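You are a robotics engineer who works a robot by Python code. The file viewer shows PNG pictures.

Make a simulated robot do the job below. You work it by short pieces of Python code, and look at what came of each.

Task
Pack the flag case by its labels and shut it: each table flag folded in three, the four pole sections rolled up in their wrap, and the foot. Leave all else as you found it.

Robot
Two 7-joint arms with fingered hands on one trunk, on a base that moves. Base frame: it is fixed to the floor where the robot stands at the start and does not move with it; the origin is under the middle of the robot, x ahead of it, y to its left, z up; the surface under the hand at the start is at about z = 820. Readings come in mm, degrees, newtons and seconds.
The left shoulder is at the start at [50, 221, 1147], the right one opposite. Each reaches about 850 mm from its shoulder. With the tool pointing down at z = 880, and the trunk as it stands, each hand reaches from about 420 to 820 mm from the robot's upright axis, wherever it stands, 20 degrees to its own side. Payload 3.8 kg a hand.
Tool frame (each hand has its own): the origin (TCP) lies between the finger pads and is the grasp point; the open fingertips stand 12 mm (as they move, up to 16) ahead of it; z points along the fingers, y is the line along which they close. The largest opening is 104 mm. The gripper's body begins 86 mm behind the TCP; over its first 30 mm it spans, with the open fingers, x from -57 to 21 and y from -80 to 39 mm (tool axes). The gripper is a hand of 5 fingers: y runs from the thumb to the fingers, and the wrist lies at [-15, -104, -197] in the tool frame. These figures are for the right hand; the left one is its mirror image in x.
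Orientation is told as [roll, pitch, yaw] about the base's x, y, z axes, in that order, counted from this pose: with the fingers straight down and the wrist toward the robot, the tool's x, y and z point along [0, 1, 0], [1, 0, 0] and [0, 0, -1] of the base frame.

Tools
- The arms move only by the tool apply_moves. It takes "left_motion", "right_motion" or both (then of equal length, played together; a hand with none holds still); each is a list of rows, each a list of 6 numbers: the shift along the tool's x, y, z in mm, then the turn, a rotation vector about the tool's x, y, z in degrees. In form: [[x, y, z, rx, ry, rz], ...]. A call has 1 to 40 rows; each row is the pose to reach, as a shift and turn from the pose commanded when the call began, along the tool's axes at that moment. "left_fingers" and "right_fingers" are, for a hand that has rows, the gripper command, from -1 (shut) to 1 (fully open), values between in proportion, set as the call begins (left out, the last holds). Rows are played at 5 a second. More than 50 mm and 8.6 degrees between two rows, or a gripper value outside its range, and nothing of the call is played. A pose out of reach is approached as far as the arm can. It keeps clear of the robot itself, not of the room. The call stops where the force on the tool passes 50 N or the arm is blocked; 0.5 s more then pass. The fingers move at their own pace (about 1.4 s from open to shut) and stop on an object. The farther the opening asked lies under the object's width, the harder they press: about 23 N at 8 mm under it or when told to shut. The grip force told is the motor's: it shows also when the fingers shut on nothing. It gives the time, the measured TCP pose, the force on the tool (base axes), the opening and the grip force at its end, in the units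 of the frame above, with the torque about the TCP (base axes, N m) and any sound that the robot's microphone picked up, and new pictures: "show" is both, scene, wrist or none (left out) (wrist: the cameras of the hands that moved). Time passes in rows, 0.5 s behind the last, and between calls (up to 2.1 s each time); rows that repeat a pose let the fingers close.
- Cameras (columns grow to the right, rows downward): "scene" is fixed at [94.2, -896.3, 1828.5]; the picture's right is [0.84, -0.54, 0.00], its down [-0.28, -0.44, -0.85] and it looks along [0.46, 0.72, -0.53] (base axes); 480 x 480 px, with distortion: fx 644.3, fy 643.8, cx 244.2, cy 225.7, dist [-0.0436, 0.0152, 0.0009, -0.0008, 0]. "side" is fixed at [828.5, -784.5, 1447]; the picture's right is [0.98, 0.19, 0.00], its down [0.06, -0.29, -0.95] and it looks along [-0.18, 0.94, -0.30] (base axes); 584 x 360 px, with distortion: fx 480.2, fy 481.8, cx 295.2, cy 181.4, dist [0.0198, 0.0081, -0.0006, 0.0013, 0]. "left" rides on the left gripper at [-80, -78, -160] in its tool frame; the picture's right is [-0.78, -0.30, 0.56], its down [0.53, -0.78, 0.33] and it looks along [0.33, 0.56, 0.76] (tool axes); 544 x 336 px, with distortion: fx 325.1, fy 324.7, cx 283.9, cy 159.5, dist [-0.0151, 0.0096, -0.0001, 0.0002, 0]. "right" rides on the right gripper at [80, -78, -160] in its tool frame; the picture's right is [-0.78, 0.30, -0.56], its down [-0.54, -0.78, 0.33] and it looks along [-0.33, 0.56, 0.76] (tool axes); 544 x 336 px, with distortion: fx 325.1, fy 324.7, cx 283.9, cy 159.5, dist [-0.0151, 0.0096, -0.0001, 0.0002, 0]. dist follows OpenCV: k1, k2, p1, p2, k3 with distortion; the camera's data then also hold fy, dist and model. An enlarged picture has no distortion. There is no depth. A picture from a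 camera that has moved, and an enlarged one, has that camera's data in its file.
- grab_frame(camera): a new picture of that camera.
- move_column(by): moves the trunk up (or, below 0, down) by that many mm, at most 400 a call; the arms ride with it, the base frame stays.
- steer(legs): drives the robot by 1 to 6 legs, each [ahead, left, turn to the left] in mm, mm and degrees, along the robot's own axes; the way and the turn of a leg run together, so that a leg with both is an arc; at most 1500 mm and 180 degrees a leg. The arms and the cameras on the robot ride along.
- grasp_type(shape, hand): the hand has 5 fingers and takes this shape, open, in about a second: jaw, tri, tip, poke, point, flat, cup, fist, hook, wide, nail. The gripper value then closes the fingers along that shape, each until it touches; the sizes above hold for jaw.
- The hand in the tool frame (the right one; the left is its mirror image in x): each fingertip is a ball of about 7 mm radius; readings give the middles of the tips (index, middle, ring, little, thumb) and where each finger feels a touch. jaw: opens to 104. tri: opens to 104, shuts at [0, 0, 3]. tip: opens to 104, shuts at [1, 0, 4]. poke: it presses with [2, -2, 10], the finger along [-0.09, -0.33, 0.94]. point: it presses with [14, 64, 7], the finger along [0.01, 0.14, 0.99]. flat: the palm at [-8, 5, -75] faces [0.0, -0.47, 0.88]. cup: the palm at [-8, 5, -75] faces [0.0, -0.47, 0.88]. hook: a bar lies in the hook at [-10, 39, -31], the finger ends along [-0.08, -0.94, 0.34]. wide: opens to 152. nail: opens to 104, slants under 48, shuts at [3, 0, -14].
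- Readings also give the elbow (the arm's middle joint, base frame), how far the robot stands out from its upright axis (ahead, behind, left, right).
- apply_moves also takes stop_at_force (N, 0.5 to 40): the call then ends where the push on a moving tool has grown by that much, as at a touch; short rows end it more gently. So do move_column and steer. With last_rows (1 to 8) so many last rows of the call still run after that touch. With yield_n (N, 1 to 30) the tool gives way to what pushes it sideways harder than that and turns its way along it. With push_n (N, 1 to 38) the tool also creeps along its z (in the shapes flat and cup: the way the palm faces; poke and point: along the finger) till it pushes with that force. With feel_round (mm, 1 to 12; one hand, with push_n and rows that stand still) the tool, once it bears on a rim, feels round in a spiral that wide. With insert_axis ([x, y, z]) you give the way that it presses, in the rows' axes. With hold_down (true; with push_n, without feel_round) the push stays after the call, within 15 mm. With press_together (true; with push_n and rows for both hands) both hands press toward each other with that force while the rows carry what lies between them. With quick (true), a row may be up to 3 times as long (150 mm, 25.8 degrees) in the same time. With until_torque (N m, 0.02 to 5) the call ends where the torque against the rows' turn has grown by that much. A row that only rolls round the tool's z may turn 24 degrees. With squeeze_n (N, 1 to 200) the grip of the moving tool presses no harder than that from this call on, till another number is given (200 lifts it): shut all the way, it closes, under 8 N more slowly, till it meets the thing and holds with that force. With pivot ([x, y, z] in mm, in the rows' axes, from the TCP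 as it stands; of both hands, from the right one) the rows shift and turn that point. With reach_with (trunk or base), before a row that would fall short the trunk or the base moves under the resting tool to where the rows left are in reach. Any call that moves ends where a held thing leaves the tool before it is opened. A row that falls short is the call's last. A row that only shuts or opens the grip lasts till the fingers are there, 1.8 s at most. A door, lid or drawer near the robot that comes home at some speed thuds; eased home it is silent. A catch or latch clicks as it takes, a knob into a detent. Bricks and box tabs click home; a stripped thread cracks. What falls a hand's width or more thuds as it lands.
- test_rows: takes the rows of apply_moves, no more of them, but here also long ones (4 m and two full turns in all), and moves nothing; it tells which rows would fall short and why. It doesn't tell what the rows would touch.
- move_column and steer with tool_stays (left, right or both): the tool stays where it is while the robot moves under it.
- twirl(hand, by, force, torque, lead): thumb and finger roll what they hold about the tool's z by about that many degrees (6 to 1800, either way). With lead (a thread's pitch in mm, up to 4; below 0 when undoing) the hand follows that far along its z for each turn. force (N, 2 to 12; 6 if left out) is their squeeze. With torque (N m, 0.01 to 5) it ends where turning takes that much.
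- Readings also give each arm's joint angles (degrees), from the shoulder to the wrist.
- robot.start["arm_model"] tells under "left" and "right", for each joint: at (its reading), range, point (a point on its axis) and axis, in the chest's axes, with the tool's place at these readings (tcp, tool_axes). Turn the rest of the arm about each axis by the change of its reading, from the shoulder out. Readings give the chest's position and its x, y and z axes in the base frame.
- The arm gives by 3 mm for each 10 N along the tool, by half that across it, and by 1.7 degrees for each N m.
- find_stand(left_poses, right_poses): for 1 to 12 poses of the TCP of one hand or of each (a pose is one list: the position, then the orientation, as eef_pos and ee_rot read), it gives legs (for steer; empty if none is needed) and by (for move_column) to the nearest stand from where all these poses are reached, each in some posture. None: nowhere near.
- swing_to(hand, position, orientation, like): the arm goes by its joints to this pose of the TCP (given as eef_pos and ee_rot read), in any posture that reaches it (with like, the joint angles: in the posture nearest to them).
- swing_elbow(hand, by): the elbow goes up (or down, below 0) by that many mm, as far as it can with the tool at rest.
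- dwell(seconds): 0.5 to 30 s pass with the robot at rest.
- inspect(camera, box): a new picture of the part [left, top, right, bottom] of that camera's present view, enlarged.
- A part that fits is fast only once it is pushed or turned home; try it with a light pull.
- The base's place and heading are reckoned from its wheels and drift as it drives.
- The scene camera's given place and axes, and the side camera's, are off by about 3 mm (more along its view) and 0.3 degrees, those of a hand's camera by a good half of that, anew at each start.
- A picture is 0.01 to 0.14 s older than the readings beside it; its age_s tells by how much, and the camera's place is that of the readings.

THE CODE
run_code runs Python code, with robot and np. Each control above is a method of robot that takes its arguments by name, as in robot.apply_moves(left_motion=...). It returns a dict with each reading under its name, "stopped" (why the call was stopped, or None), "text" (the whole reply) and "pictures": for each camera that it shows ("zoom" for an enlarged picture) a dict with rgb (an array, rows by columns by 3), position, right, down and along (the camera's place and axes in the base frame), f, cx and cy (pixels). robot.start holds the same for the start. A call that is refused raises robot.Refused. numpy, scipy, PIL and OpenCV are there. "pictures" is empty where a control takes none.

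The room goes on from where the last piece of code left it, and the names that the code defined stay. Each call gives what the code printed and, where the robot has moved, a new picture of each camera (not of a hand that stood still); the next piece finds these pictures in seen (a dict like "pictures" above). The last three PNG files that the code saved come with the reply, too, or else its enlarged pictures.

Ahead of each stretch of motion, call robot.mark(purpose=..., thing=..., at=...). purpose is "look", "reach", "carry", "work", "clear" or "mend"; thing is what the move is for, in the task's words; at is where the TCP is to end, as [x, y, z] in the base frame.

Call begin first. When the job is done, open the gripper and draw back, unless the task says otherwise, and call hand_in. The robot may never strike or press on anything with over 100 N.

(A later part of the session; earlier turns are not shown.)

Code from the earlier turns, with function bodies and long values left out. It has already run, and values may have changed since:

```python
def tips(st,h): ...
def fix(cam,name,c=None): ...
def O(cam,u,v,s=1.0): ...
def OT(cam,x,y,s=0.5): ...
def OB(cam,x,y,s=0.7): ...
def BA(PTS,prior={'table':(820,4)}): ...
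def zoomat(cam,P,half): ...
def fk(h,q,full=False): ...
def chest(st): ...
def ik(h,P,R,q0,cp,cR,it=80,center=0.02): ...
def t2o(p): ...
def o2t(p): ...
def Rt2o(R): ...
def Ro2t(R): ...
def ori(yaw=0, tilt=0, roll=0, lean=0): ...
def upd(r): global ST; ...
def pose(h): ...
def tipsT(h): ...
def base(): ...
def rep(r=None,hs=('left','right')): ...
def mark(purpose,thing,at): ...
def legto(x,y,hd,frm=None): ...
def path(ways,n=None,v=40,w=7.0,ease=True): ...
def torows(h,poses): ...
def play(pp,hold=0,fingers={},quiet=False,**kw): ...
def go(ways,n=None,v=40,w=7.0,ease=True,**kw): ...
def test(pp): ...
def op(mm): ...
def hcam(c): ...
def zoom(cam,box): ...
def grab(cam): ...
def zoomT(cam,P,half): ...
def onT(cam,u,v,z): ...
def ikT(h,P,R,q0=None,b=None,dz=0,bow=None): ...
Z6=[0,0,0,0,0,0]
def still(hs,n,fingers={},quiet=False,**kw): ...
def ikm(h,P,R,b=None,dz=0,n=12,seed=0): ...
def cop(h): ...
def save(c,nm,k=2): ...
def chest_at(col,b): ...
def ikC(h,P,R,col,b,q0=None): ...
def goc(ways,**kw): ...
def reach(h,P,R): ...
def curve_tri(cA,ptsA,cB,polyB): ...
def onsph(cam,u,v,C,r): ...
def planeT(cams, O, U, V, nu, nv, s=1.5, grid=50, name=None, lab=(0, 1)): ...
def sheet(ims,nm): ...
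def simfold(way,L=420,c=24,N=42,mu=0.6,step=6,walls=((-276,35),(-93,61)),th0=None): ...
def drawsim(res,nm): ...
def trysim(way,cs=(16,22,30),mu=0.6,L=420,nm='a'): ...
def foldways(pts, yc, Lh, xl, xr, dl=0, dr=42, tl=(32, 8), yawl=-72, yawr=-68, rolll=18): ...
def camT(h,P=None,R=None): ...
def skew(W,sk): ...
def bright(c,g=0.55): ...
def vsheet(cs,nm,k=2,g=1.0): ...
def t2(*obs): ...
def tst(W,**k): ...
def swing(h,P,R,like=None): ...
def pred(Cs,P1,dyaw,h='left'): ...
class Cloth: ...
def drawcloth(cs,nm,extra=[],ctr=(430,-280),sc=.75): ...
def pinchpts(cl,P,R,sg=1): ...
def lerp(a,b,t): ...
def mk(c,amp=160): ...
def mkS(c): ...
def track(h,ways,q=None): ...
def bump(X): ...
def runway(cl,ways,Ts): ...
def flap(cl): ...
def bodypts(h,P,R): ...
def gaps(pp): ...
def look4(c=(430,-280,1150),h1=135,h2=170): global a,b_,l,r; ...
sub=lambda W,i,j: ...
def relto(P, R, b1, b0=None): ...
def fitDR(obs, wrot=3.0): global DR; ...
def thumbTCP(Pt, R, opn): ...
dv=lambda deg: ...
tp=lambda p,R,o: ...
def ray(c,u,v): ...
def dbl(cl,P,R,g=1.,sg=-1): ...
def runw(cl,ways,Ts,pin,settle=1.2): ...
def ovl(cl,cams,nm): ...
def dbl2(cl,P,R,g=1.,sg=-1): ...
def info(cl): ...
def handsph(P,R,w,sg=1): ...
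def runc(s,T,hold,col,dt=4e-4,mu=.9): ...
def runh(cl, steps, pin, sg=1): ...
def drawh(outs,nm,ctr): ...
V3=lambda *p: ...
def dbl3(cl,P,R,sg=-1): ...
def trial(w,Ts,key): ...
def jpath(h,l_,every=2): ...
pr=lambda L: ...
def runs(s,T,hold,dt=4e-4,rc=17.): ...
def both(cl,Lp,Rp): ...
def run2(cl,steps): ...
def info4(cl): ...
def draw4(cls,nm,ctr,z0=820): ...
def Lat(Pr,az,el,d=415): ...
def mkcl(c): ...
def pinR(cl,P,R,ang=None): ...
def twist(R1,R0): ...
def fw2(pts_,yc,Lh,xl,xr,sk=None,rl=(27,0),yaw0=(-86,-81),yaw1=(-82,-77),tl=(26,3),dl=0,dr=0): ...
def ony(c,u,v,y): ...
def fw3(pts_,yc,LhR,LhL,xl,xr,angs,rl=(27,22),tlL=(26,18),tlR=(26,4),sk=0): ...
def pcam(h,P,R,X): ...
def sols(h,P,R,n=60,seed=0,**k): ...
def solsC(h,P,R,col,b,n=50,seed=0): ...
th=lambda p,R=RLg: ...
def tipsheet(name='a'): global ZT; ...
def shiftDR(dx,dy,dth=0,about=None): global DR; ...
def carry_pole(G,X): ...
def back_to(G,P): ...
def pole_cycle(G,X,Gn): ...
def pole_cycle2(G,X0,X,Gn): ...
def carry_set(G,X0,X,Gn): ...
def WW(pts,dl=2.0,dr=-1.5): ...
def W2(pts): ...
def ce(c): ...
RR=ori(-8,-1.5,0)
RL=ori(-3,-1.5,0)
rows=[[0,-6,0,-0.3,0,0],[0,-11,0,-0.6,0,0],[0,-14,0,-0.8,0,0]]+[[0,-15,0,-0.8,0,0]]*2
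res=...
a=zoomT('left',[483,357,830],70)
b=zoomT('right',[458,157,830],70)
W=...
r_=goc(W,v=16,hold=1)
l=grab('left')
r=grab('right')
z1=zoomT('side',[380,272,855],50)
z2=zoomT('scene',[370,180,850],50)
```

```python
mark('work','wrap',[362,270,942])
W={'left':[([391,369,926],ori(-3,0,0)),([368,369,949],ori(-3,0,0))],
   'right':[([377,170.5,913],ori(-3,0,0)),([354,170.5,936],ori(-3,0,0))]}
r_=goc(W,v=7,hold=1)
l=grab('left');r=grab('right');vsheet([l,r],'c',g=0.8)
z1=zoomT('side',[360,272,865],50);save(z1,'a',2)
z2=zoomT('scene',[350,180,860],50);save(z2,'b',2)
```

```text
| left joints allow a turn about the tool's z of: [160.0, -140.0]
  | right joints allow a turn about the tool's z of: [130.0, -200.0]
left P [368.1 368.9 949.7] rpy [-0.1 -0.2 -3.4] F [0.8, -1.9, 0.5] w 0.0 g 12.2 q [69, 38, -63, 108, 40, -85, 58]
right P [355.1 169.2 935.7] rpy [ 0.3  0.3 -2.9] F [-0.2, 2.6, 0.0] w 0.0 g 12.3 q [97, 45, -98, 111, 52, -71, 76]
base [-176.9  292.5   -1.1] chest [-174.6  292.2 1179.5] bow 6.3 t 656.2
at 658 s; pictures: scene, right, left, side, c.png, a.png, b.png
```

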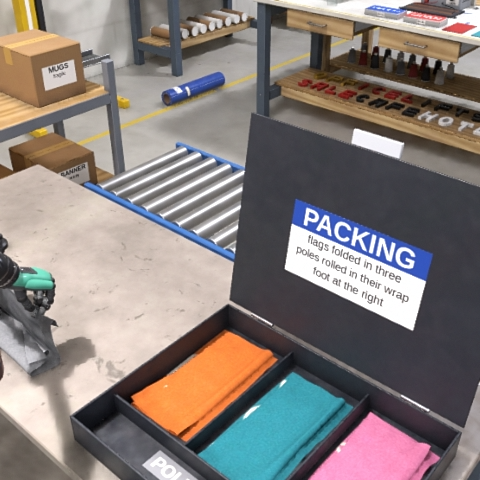

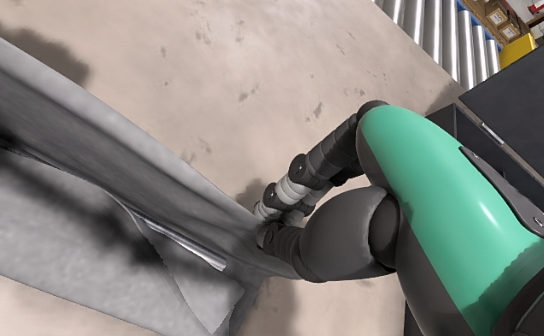

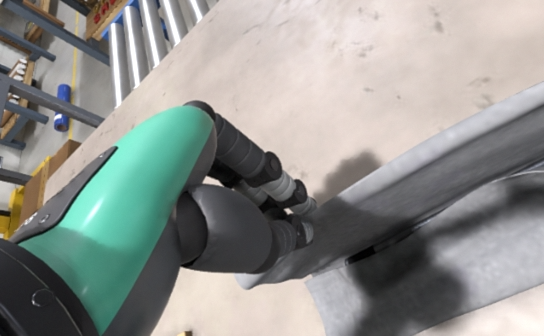

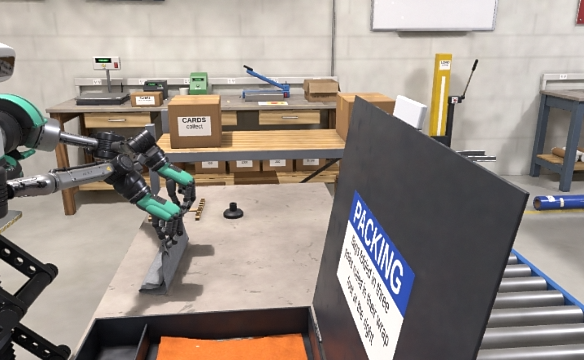

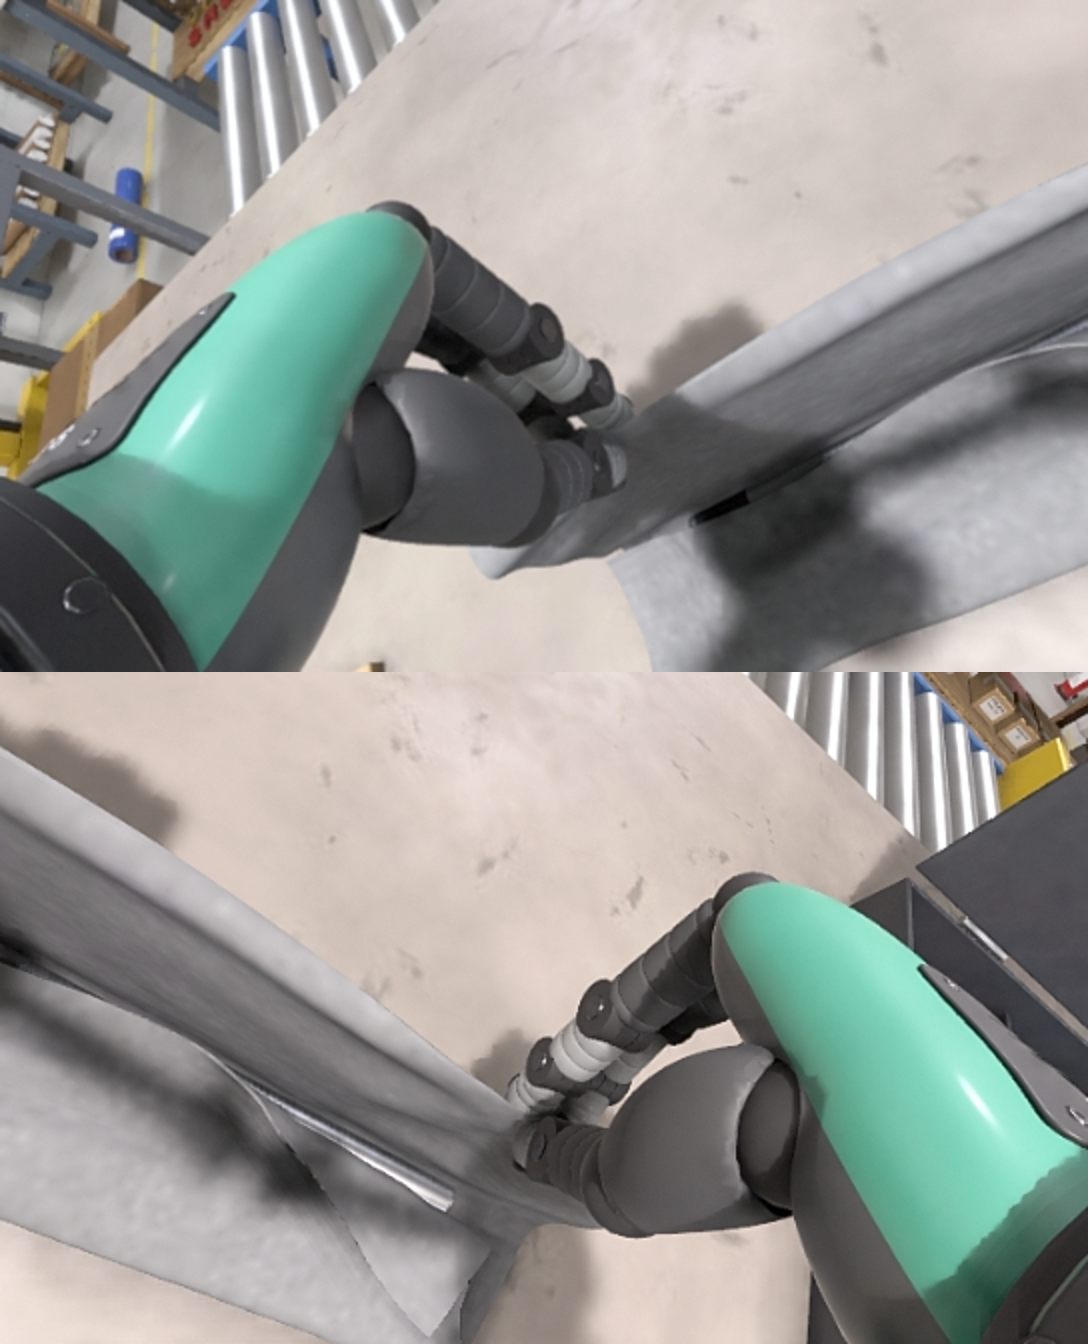

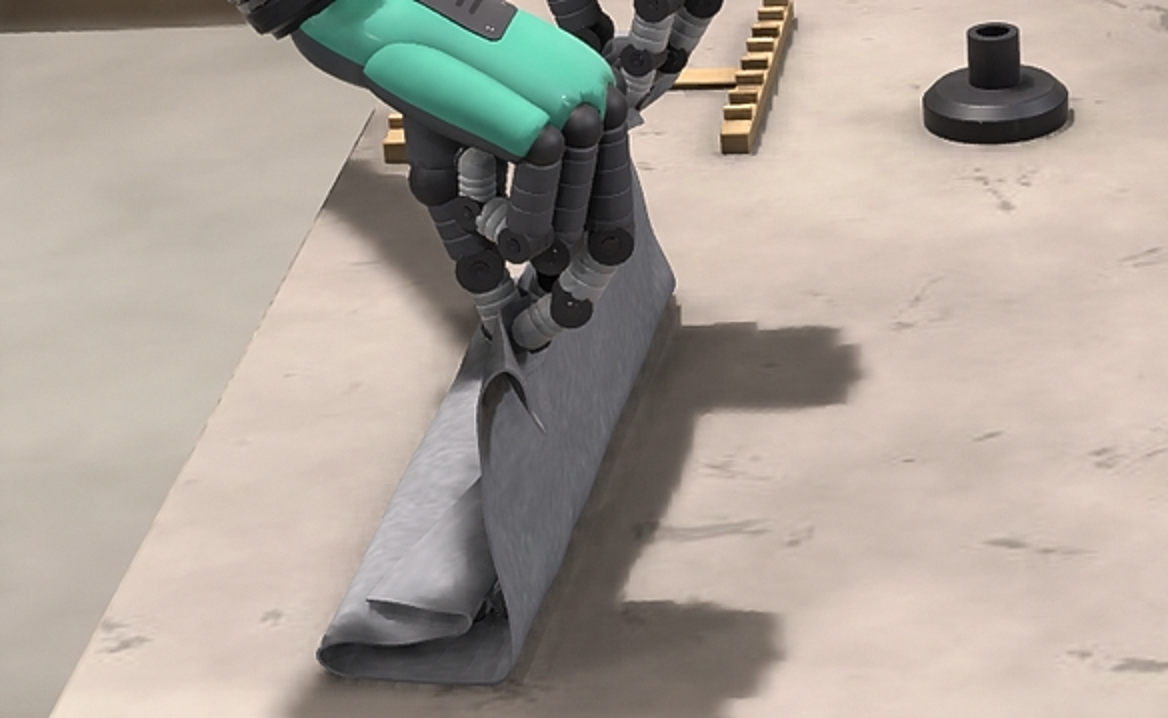

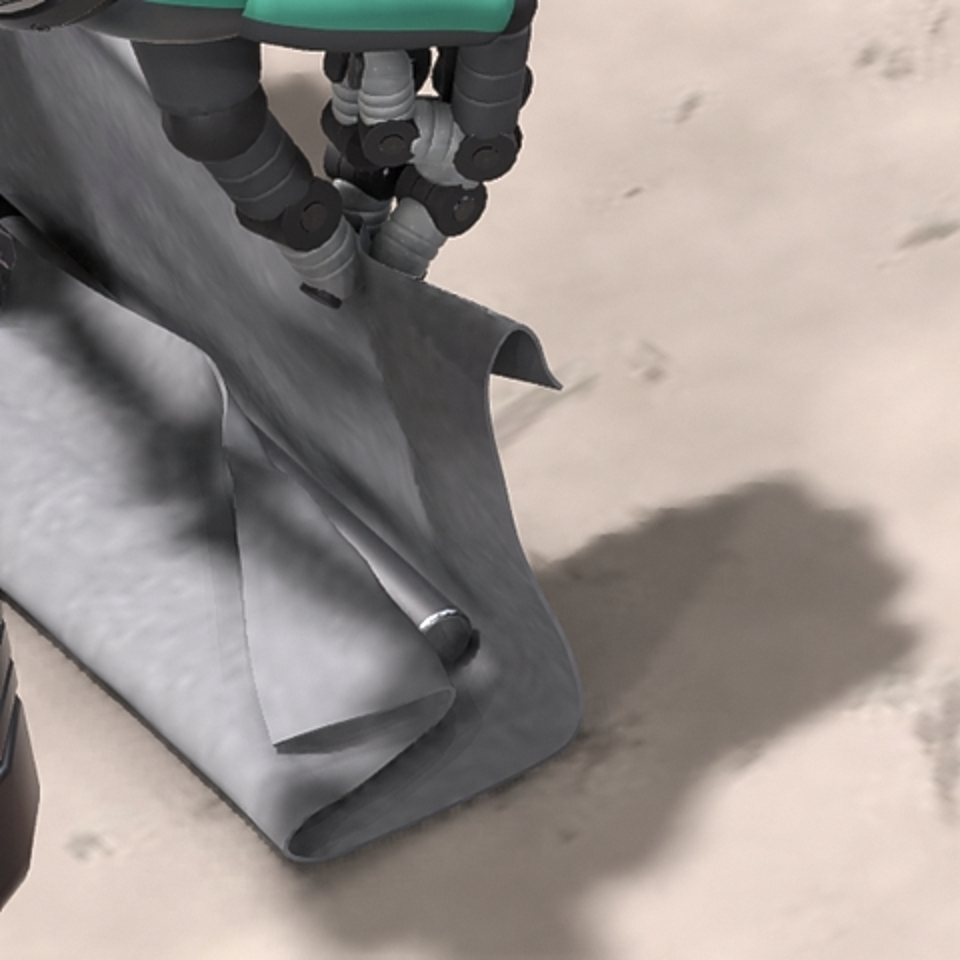

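```python
print('near bend',t2((z1,317,655),(z2,286,845)),[onT(l,u/2,v/2,829).round() for u,v in[(830,662),(950,615),(1085,563)]],[onT(r,u/2,(v-672)/2,829).round() for u,v in[(330,1340),(150,1275),(5,1222)]])
print('far pole end',onT(z2,450/2,640/2,830).round(),onT(r,450/2,(1200-672)/2,834).round(),onT(l,695/2,520/2,834).round())
def W3(pts):
    return {'left':[([xl,369.5,zl],ori(-3,t,0)) for xl,zl,xr,zr,t in pts],'right':[([xr,170.5,zr],ori(-3,t,0)) for xl,zl,xr,zr,t in pts]}
Wd=W3([(335,940,325,927,4),(300,915,294,905,9),(272,878,270,873,15),(264,842,265,842,22)])
print(gaps(path(Wd,v=16)))
print(tst(Wd))
Wd2=W3([(335,940,325,927,4),(300,915,294,905,9),(272,878,270,873,15),(264,842,265,842,22),(225,838,225,838,8)])
print(tst(Wd2))
```

```text
near bend (array([284.6, 122.9, 827.5]), [0.6, 0.6]) [array([294., 365., 829.]), array([292., 319., 829.]), array([289., 274., 829.])] [array([284., 176., 829.]), array([285., 240., 829.]), array([287., 284., 829.])]
far pole end [347. 150. 830.] [344. 153. 834.] [363. 386. 834.]
[-4, -5, -6, -7, -7, -7, -8, -8, -8, -8, -8, -8, -8]
every row is in reach
every row is in reach
at 658 s; pictures: scene, side
```

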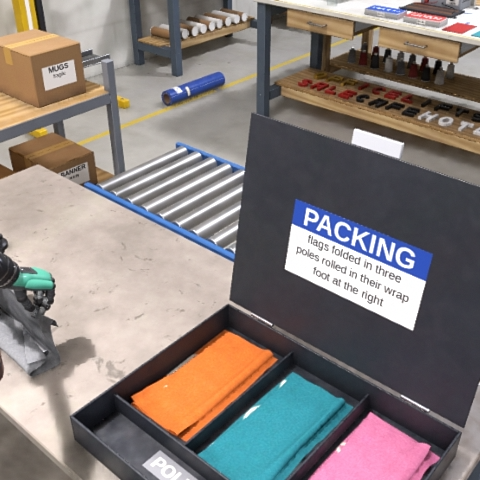

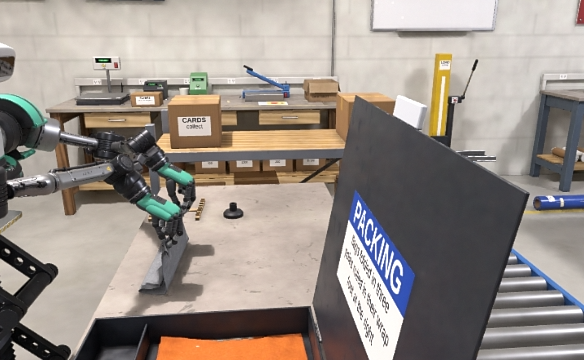

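```python
mark('work','wrap',[268,270,842])
Wd=W3([(335,940,325,927,4),(300,915,294,905,9),(275,878,273,873,15),(267,842,268,842,22)])
r_=goc(Wd,v=14,hold=1)
for h in('left','right'): print(tipsT(h)[[0,1,4]])
l=grab('left');r=grab('right');vsheet([l,r],'c',g=0.8)
z1=zoomT('side',[320,272,845],50);save(z1,'a',2)
z2=zoomT('scene',[310,180,840],50);save(z2,'b',2)
```

```text
| left joints allow a turn about the tool's z of: [300.0, -90.0]
  | right joints allow a turn about the tool's z of: [80.0, -80.0]
left P [264.6 370.1 843.1] rpy [  0.  -22.1  -2.9] F [-0.2, -1.9, 0.2] w 0.0 g 12.2 q [48, 49, -82, 130, -11, -78, 86]
right P [269.2 169.3 841. ] rpy [ -0.2 -21.8  -3. ] F [-1.0, 1.2, 0.3] w 0.0 g 12.0 q [82, 49, -114, 130, -2, -80, 107]
base [-176.9  292.5   -1.1] chest [-174.7  292.4 1179. ] bow 6.4 t 661.2
[[268.5 361.3 840.7]
 [270.5 379.3 839.7]
 [258.4 370.3 836.6]]
[[273.9 176.8 838.1]
 [272.3 161.4 838.4]
 [262.6 169.6 834.7]]
at 663 s; pictures: scene, right, left, side, c.png, a.png, b.png
```

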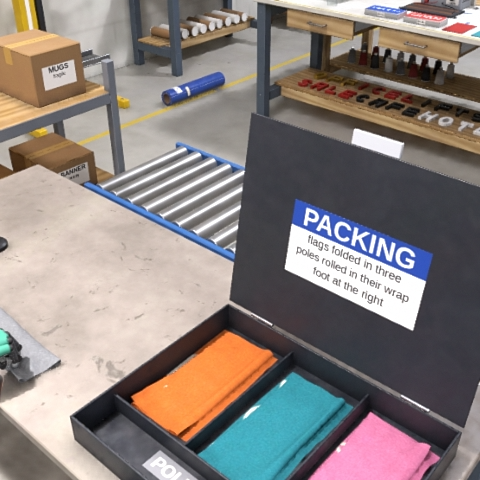

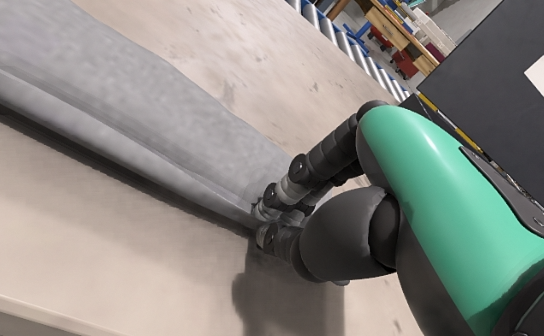

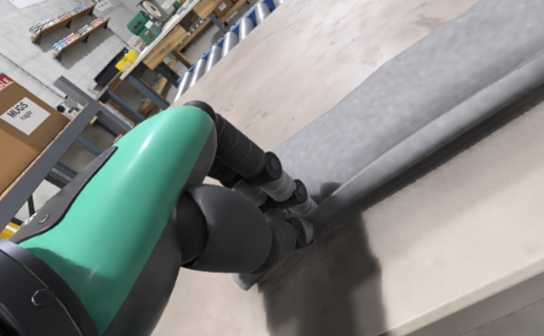

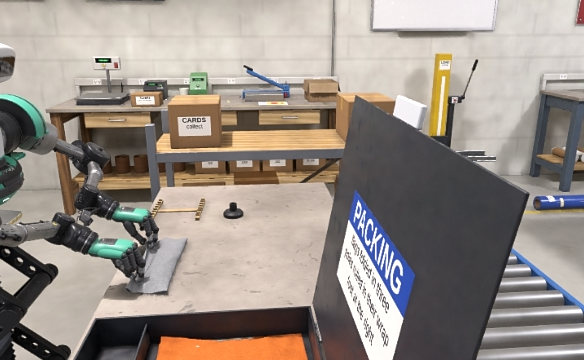

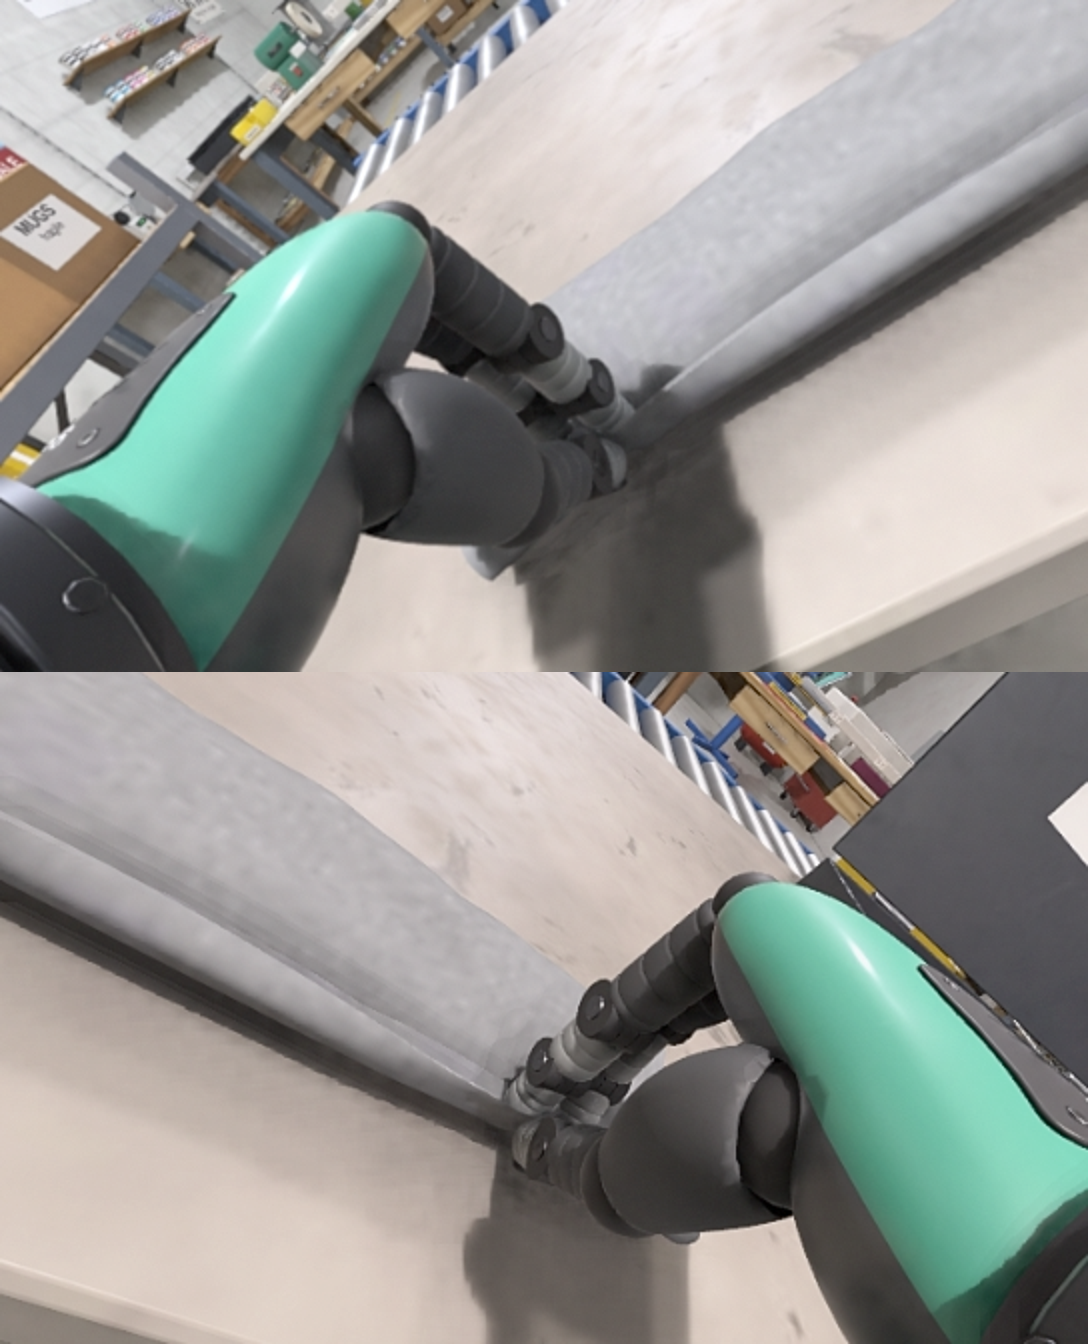

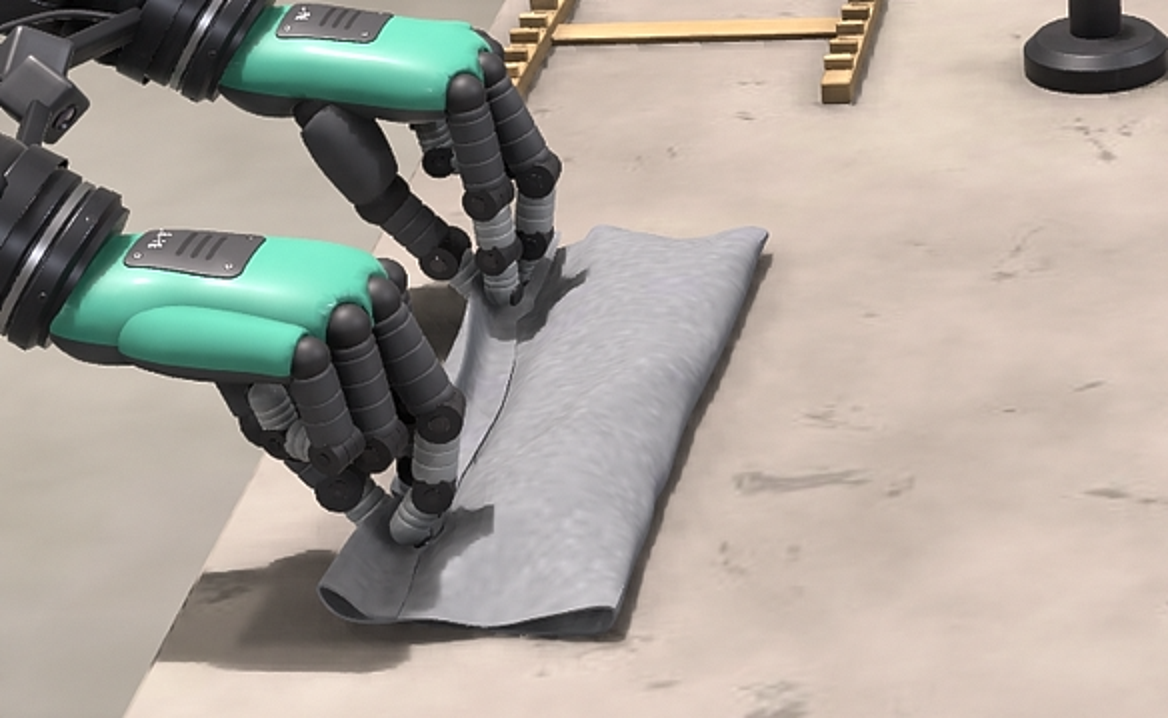

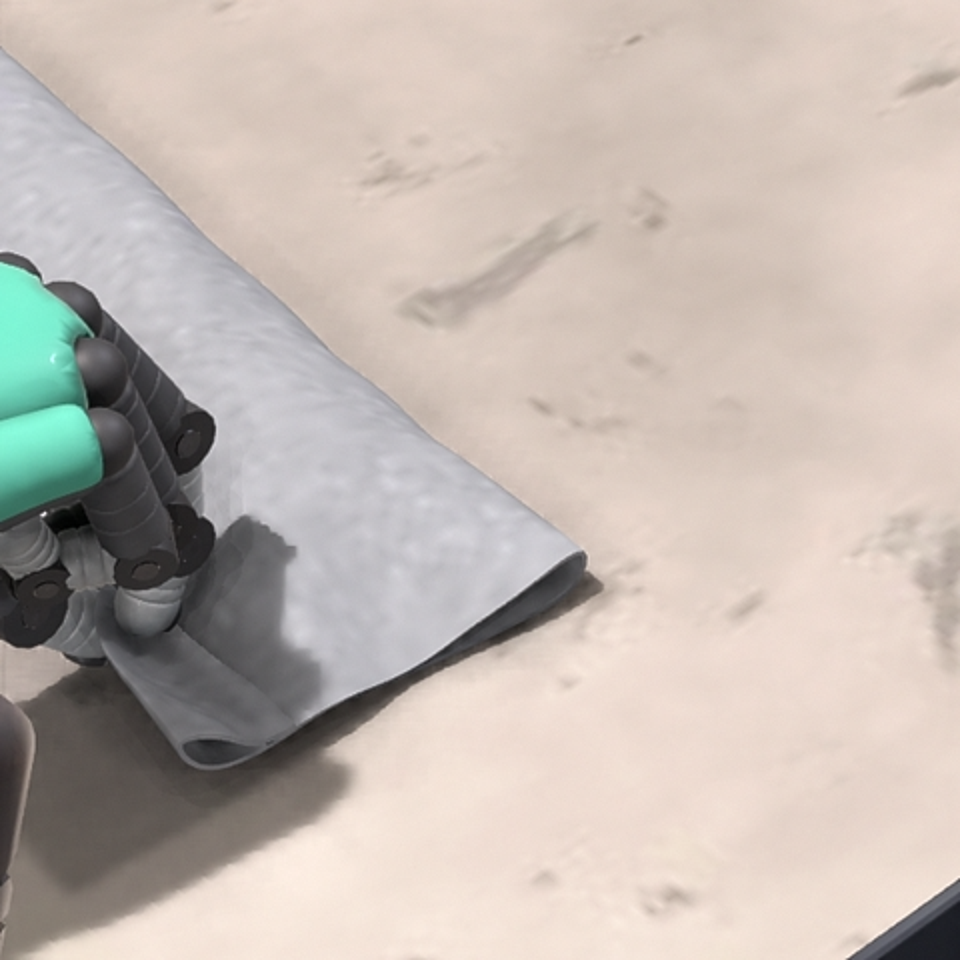

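```python
mark('work','wrap',[218,270,838])
Wb=W3([(260,841.5,262,841,14),(250,838.5,251,838.5,5),(236,837.5,236,837.5,0),(216,838,216,838,0)])
print(tst(Wb))
r_=goc(Wb,n=9,fingers={'left':op(12),'right':op(12)})
for h in('left','right'): print(tipsT(h)[[0,1,4]])
l=grab('left');r=grab('right');vsheet([l,r],'c',g=0.8)
z1=zoomT('side',[300,272,845],50);save(z1,'a',2)
z2=zoomT('scene',[290,180,840],50);save(z2,'b',2)
```

```text
every row is in reach
  | left joints allow a turn about the tool's z of: [250.0, -90.0]
  | right joints allow a turn about the tool's z of: [80.0, -60.0]
left P [216.7 367.8 838.8] rpy [ 0.1  0.1 -2.9] F [-0.1, -0.2, 0.7] w 14.8 g 0.1 q [51, 48, -75, 132, 19, -86, 77]
right P [214.3 171.4 839. ] rpy [ 0.1 -0.5 -2.7] F [-0.6, 0.3, 0.4] w 13.2 g 0.1 q [86, 53, -109, 134, 27, -77, 97]
base [-176.9  292.5   -1.1] chest [-174.9  292.6 1180.2] bow 6.4 t 665.0
[[229.  358.2 836.1]
 [230.1 375.4 834.8]
 [201.8 368.8 836.2]]
[[227.5 180.  834.9]
 [227.6 161.1 835.2]
 [200.5 171.5 835.6]]
at 665 s; pictures: scene, right, left, side, c.png, a.png, b.png
```

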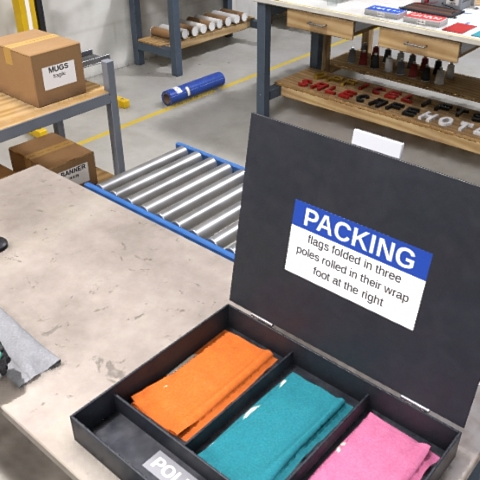

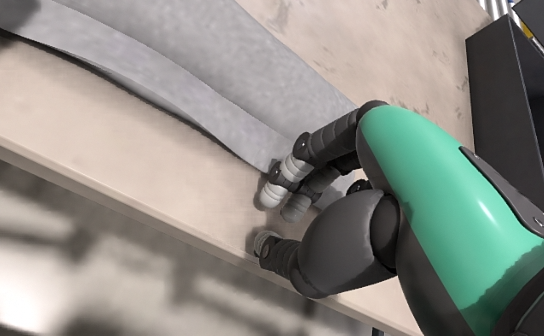

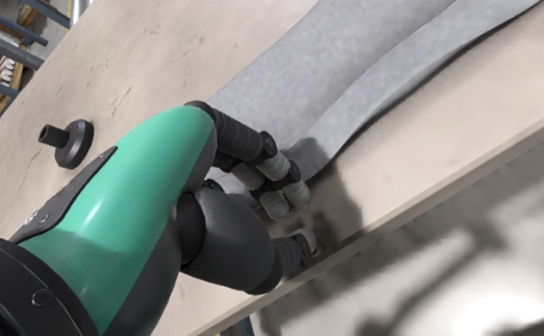

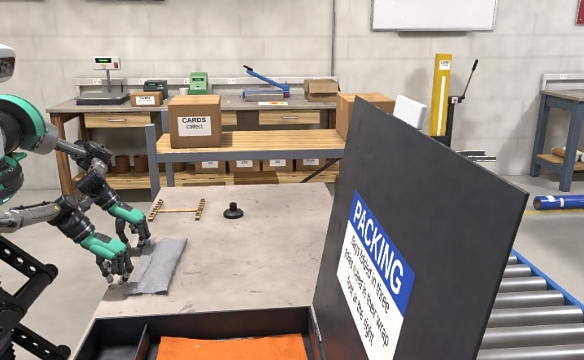

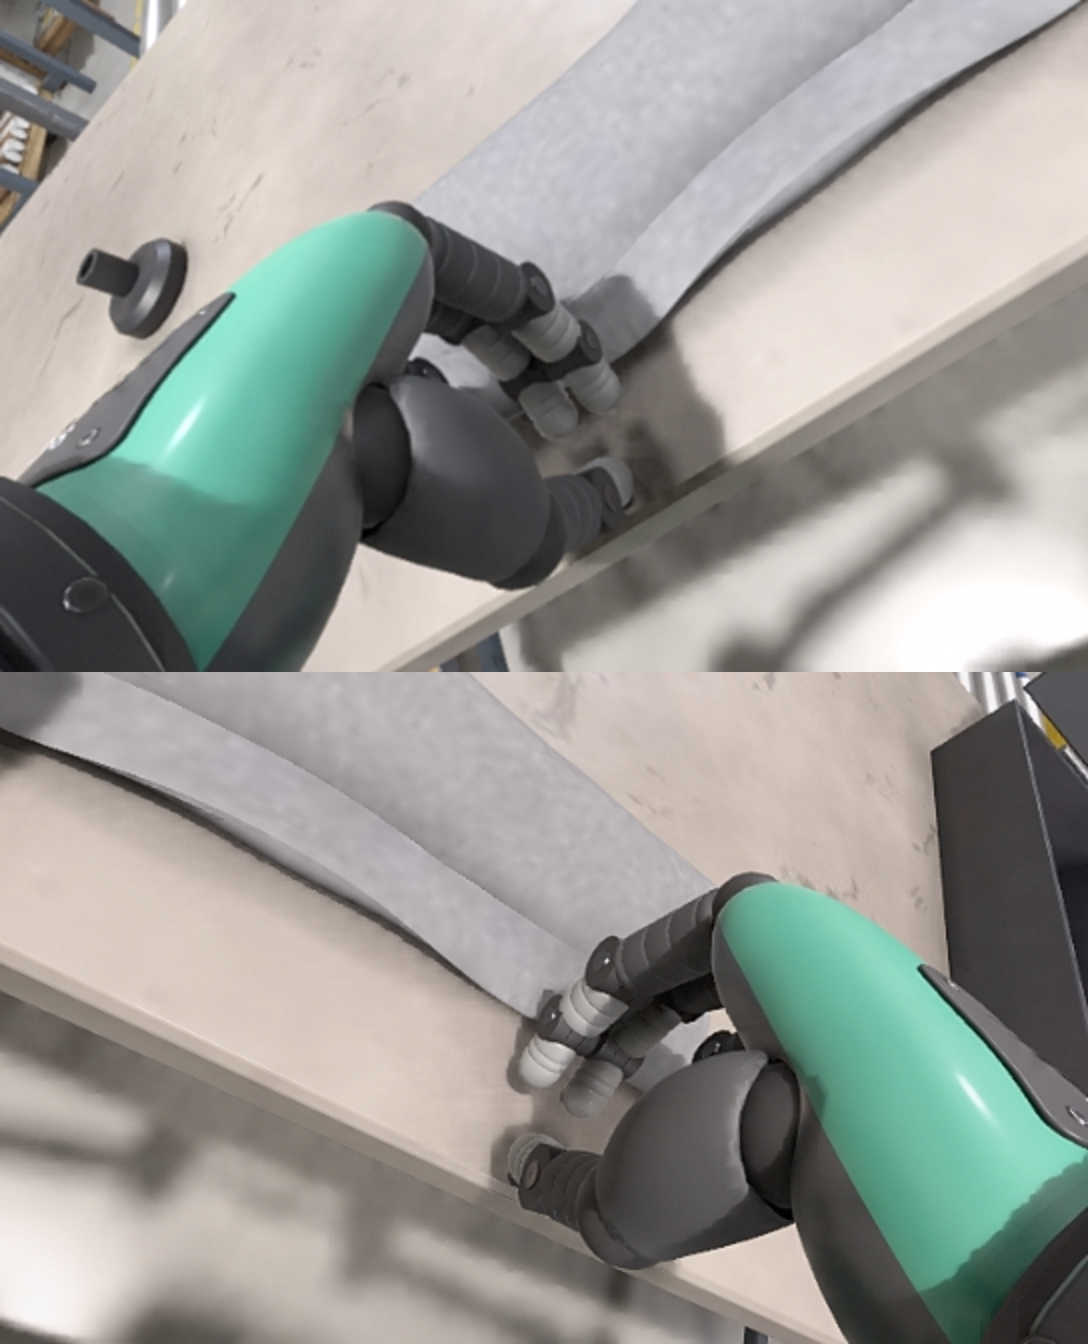

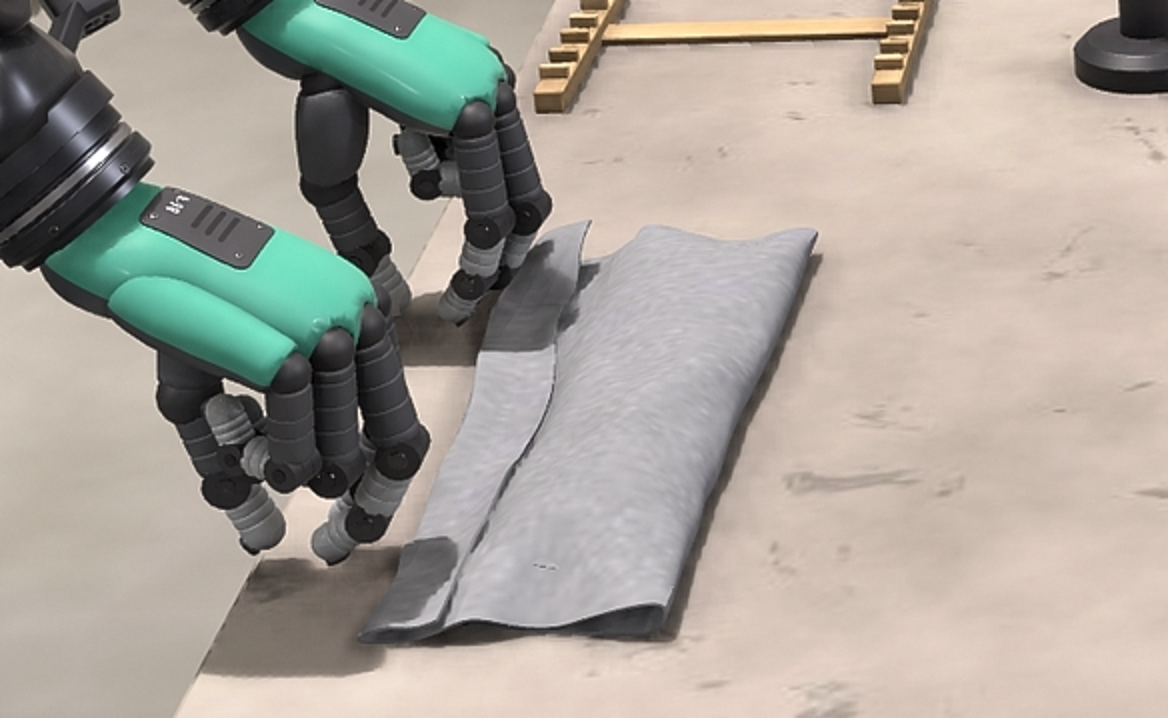

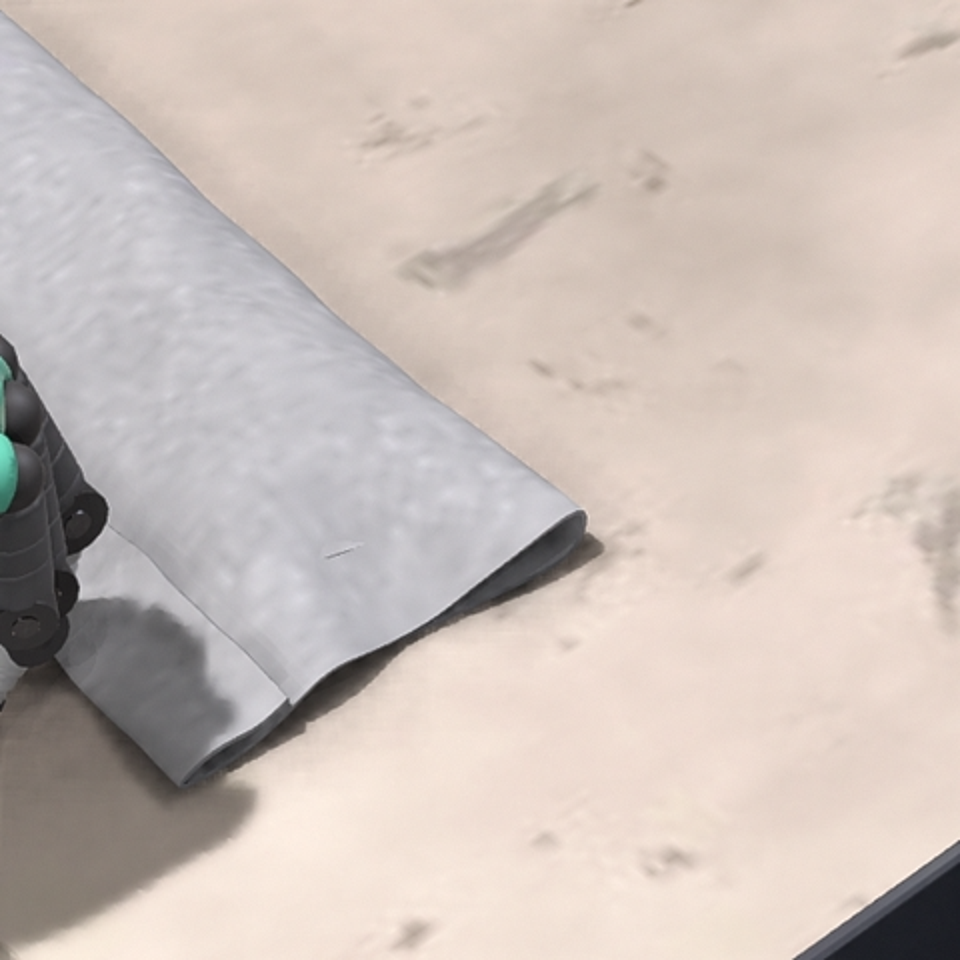

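```python
print('R corner',t2((z1,447,612),(z2,288,700)),'fold',t2((z1,359,637),(z2,180,784)))
polyL=[(570,300),(610,272),(660,220),(740,140),(820,75),(910,0)]
polyR=[(585,953-672),(500,900-672),(400,835-672),(300,768-672),(200,716-672),(120,0)]
for p in curve_tri(z1,[(556,350),(552,395),(535,435),(512,472)],l,polyL): print('L',p)
for p in curve_tri(z1,[(552,395),(535,435),(512,472),(487,520),(470,555)],r,polyR): print('R',p)
print('L corner',[ony(z1,590,220,y).round() for y in (400,415,430)],[ony(z1,580,265,y).round() for y in (380,400,415)])
print('fold',[onT(z1,u/2,v/2,822).round() for u,v in[(545,240),(500,295),(478,355),(462,425),(420,530),(392,590)]])
print('far side',[onT(z1,u/2,v/2,829).round() for u,v in[(817,237),(790,305),(745,405),(712,480),(668,610)]])
a=zoomT('side',[280,380,835],25);save(a,'a',2)
b=zoomT('side',[270,160,835],25);save(b,'b',2)
c=zoomT('scene',[300,300,835],50);save(c,'c',2)
```

```text
R corner (array([278.4, 113. , 828. ]), [2.0, 2.0]) fold (array([249.3, 112.2, 822.2]), [0.2, 0.2])
L (array([273., 341., 820.]), 0.0)
L (array([280., 297., 821.]), 0.0)
L (array([281., 258., 824.]), 0.1)
L (array([280., 221., 827.]), 0.0)
R (array([281., 289., 825.]), 0.0)
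R (array([282., 253., 826.]), 0.0)
R (array([280., 219., 828.]), 0.1)
R (array([280., 178., 830.]), 0.0)
R (array([279., 168., 825.]), 4.5)
L corner [array([278., 400., 851.]), array([275., 415., 845.]), array([272., 430., 838.])] [array([277., 380., 839.]), array([272., 400., 831.]), array([269., 415., 824.])]
fold [array([248., 447., 822.]), array([240., 392., 822.]), array([243., 334., 822.]), array([250., 272., 822.]), array([253., 188., 822.]), array([253., 145., 822.])]
far side [array([368., 424., 829.]), array([366., 355., 829.]), array([360., 265., 829.]), array([356., 204., 829.]), array([355., 109., 829.])]
at 665 s; pictures: a.png, b.png, c.png
```

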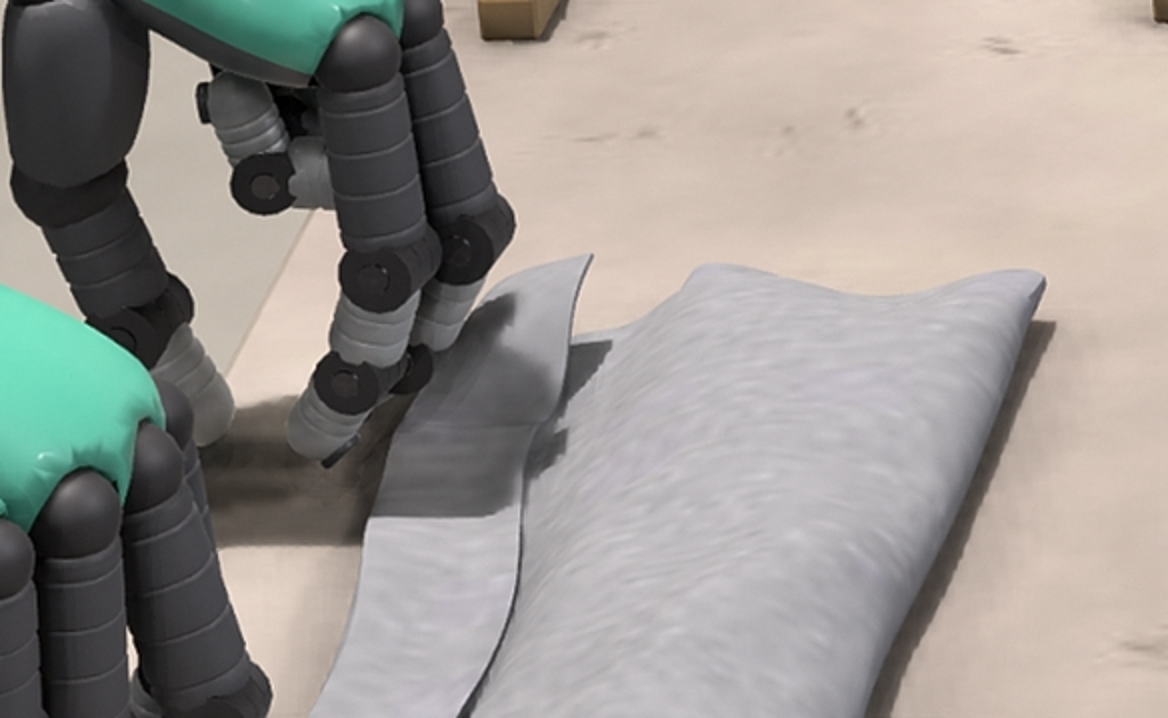

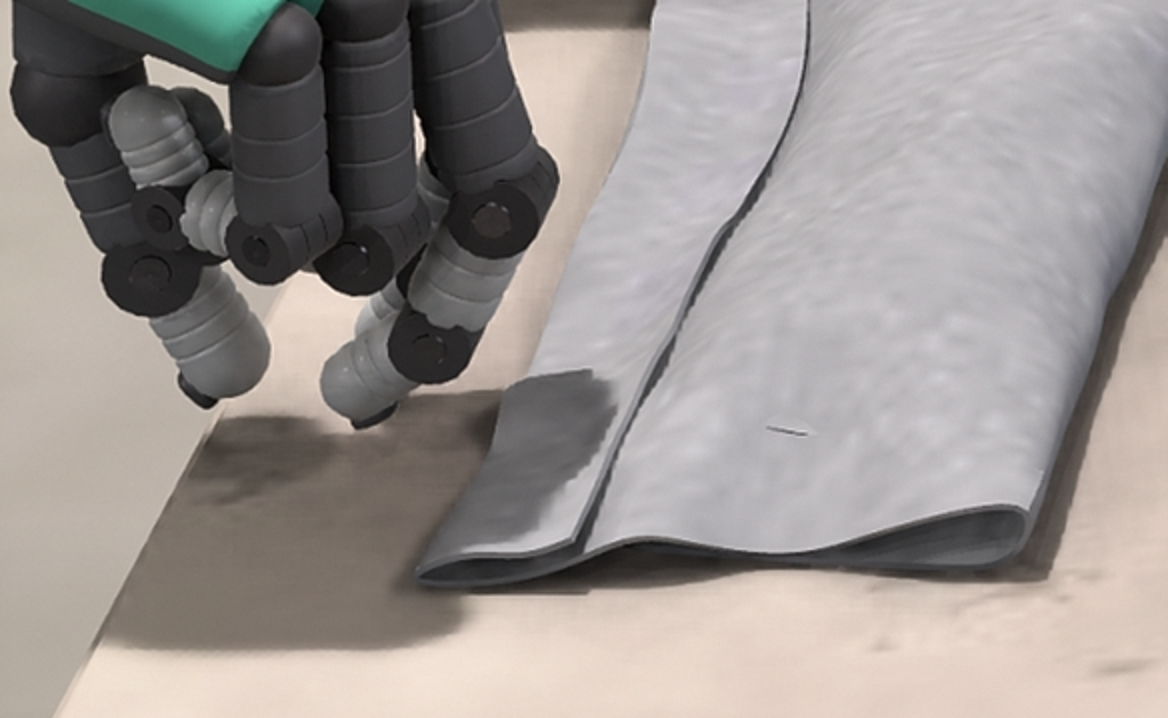

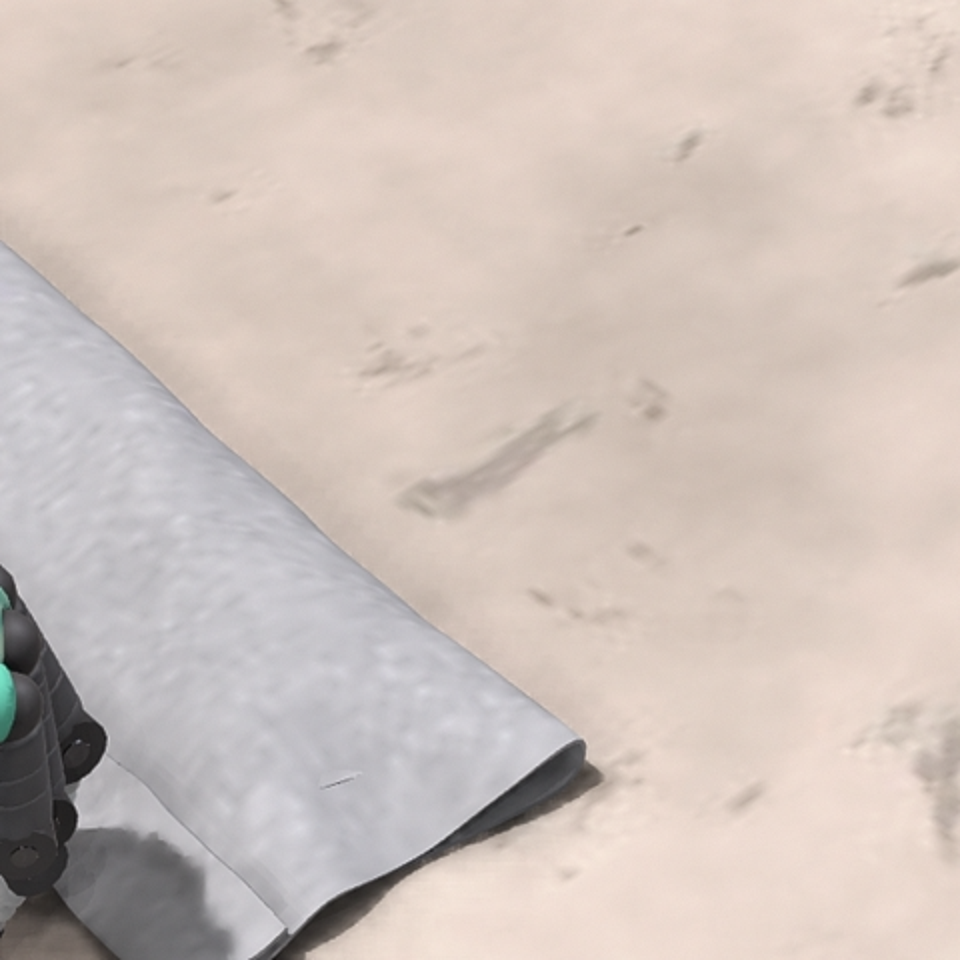

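```python
zf=zoomT('side',[498,640,845],22);save(zf,'a',2)
zl=zoomT('left',[498,640,845],45);save(zl,'b',2)
def thumbpose(T,w,yaw,tilt):
    R=ori(yaw,tilt,0);return (np.array(T,float)-R@np.array([0,-(w/2+7.5),2.3]),R)
entry=[thumbpose([235,230,868],92,0,6),thumbpose([278,390,868],92,15,8),thumbpose([284,416,850],92,18,8),thumbpose([284,416,833],92,18,8)]
run=[thumbpose([264,412,832],92,18,14),thumbpose([247,392,832],92,16,17),thumbpose([247,334,832],92,12,17),thumbpose([253,272,832],92,8,17),thumbpose([256,190,832],92,3,17),thumbpose([255,125,832],92,0,17)]
Lw=[([235,430,890],ori(0,0,0)),([400,600,925],ori(8,0,0)),([470,635,925],ori(10,0,0)),([490,640,915],ori(10,0,0))]
W={'right':entry,'left':Lw}
print(gaps(path(W)));print(tst(W))
W={'right':entry+run,'left':Lw+[Lw[-1]]*len(run)}
print(tst(W))
for p,R in entry+run: print(p.round())
```

```text
[-9, 0, 9, 12, 11, 13, 21, 38, 62, 89, 110, 126, 147, 156]
every row is in reach
every row is in reach
[288. 230. 876.]
[329. 404. 878.]
[334. 432. 860.]
[334. 432. 843.]
[313. 428. 847.]
[296. 406. 850.]
[296. 344. 850.]
[303. 279. 850.]
[306. 193. 850.]
[305. 125. 850.]
at 665 s; pictures: scene, side, a.png, b.png
```

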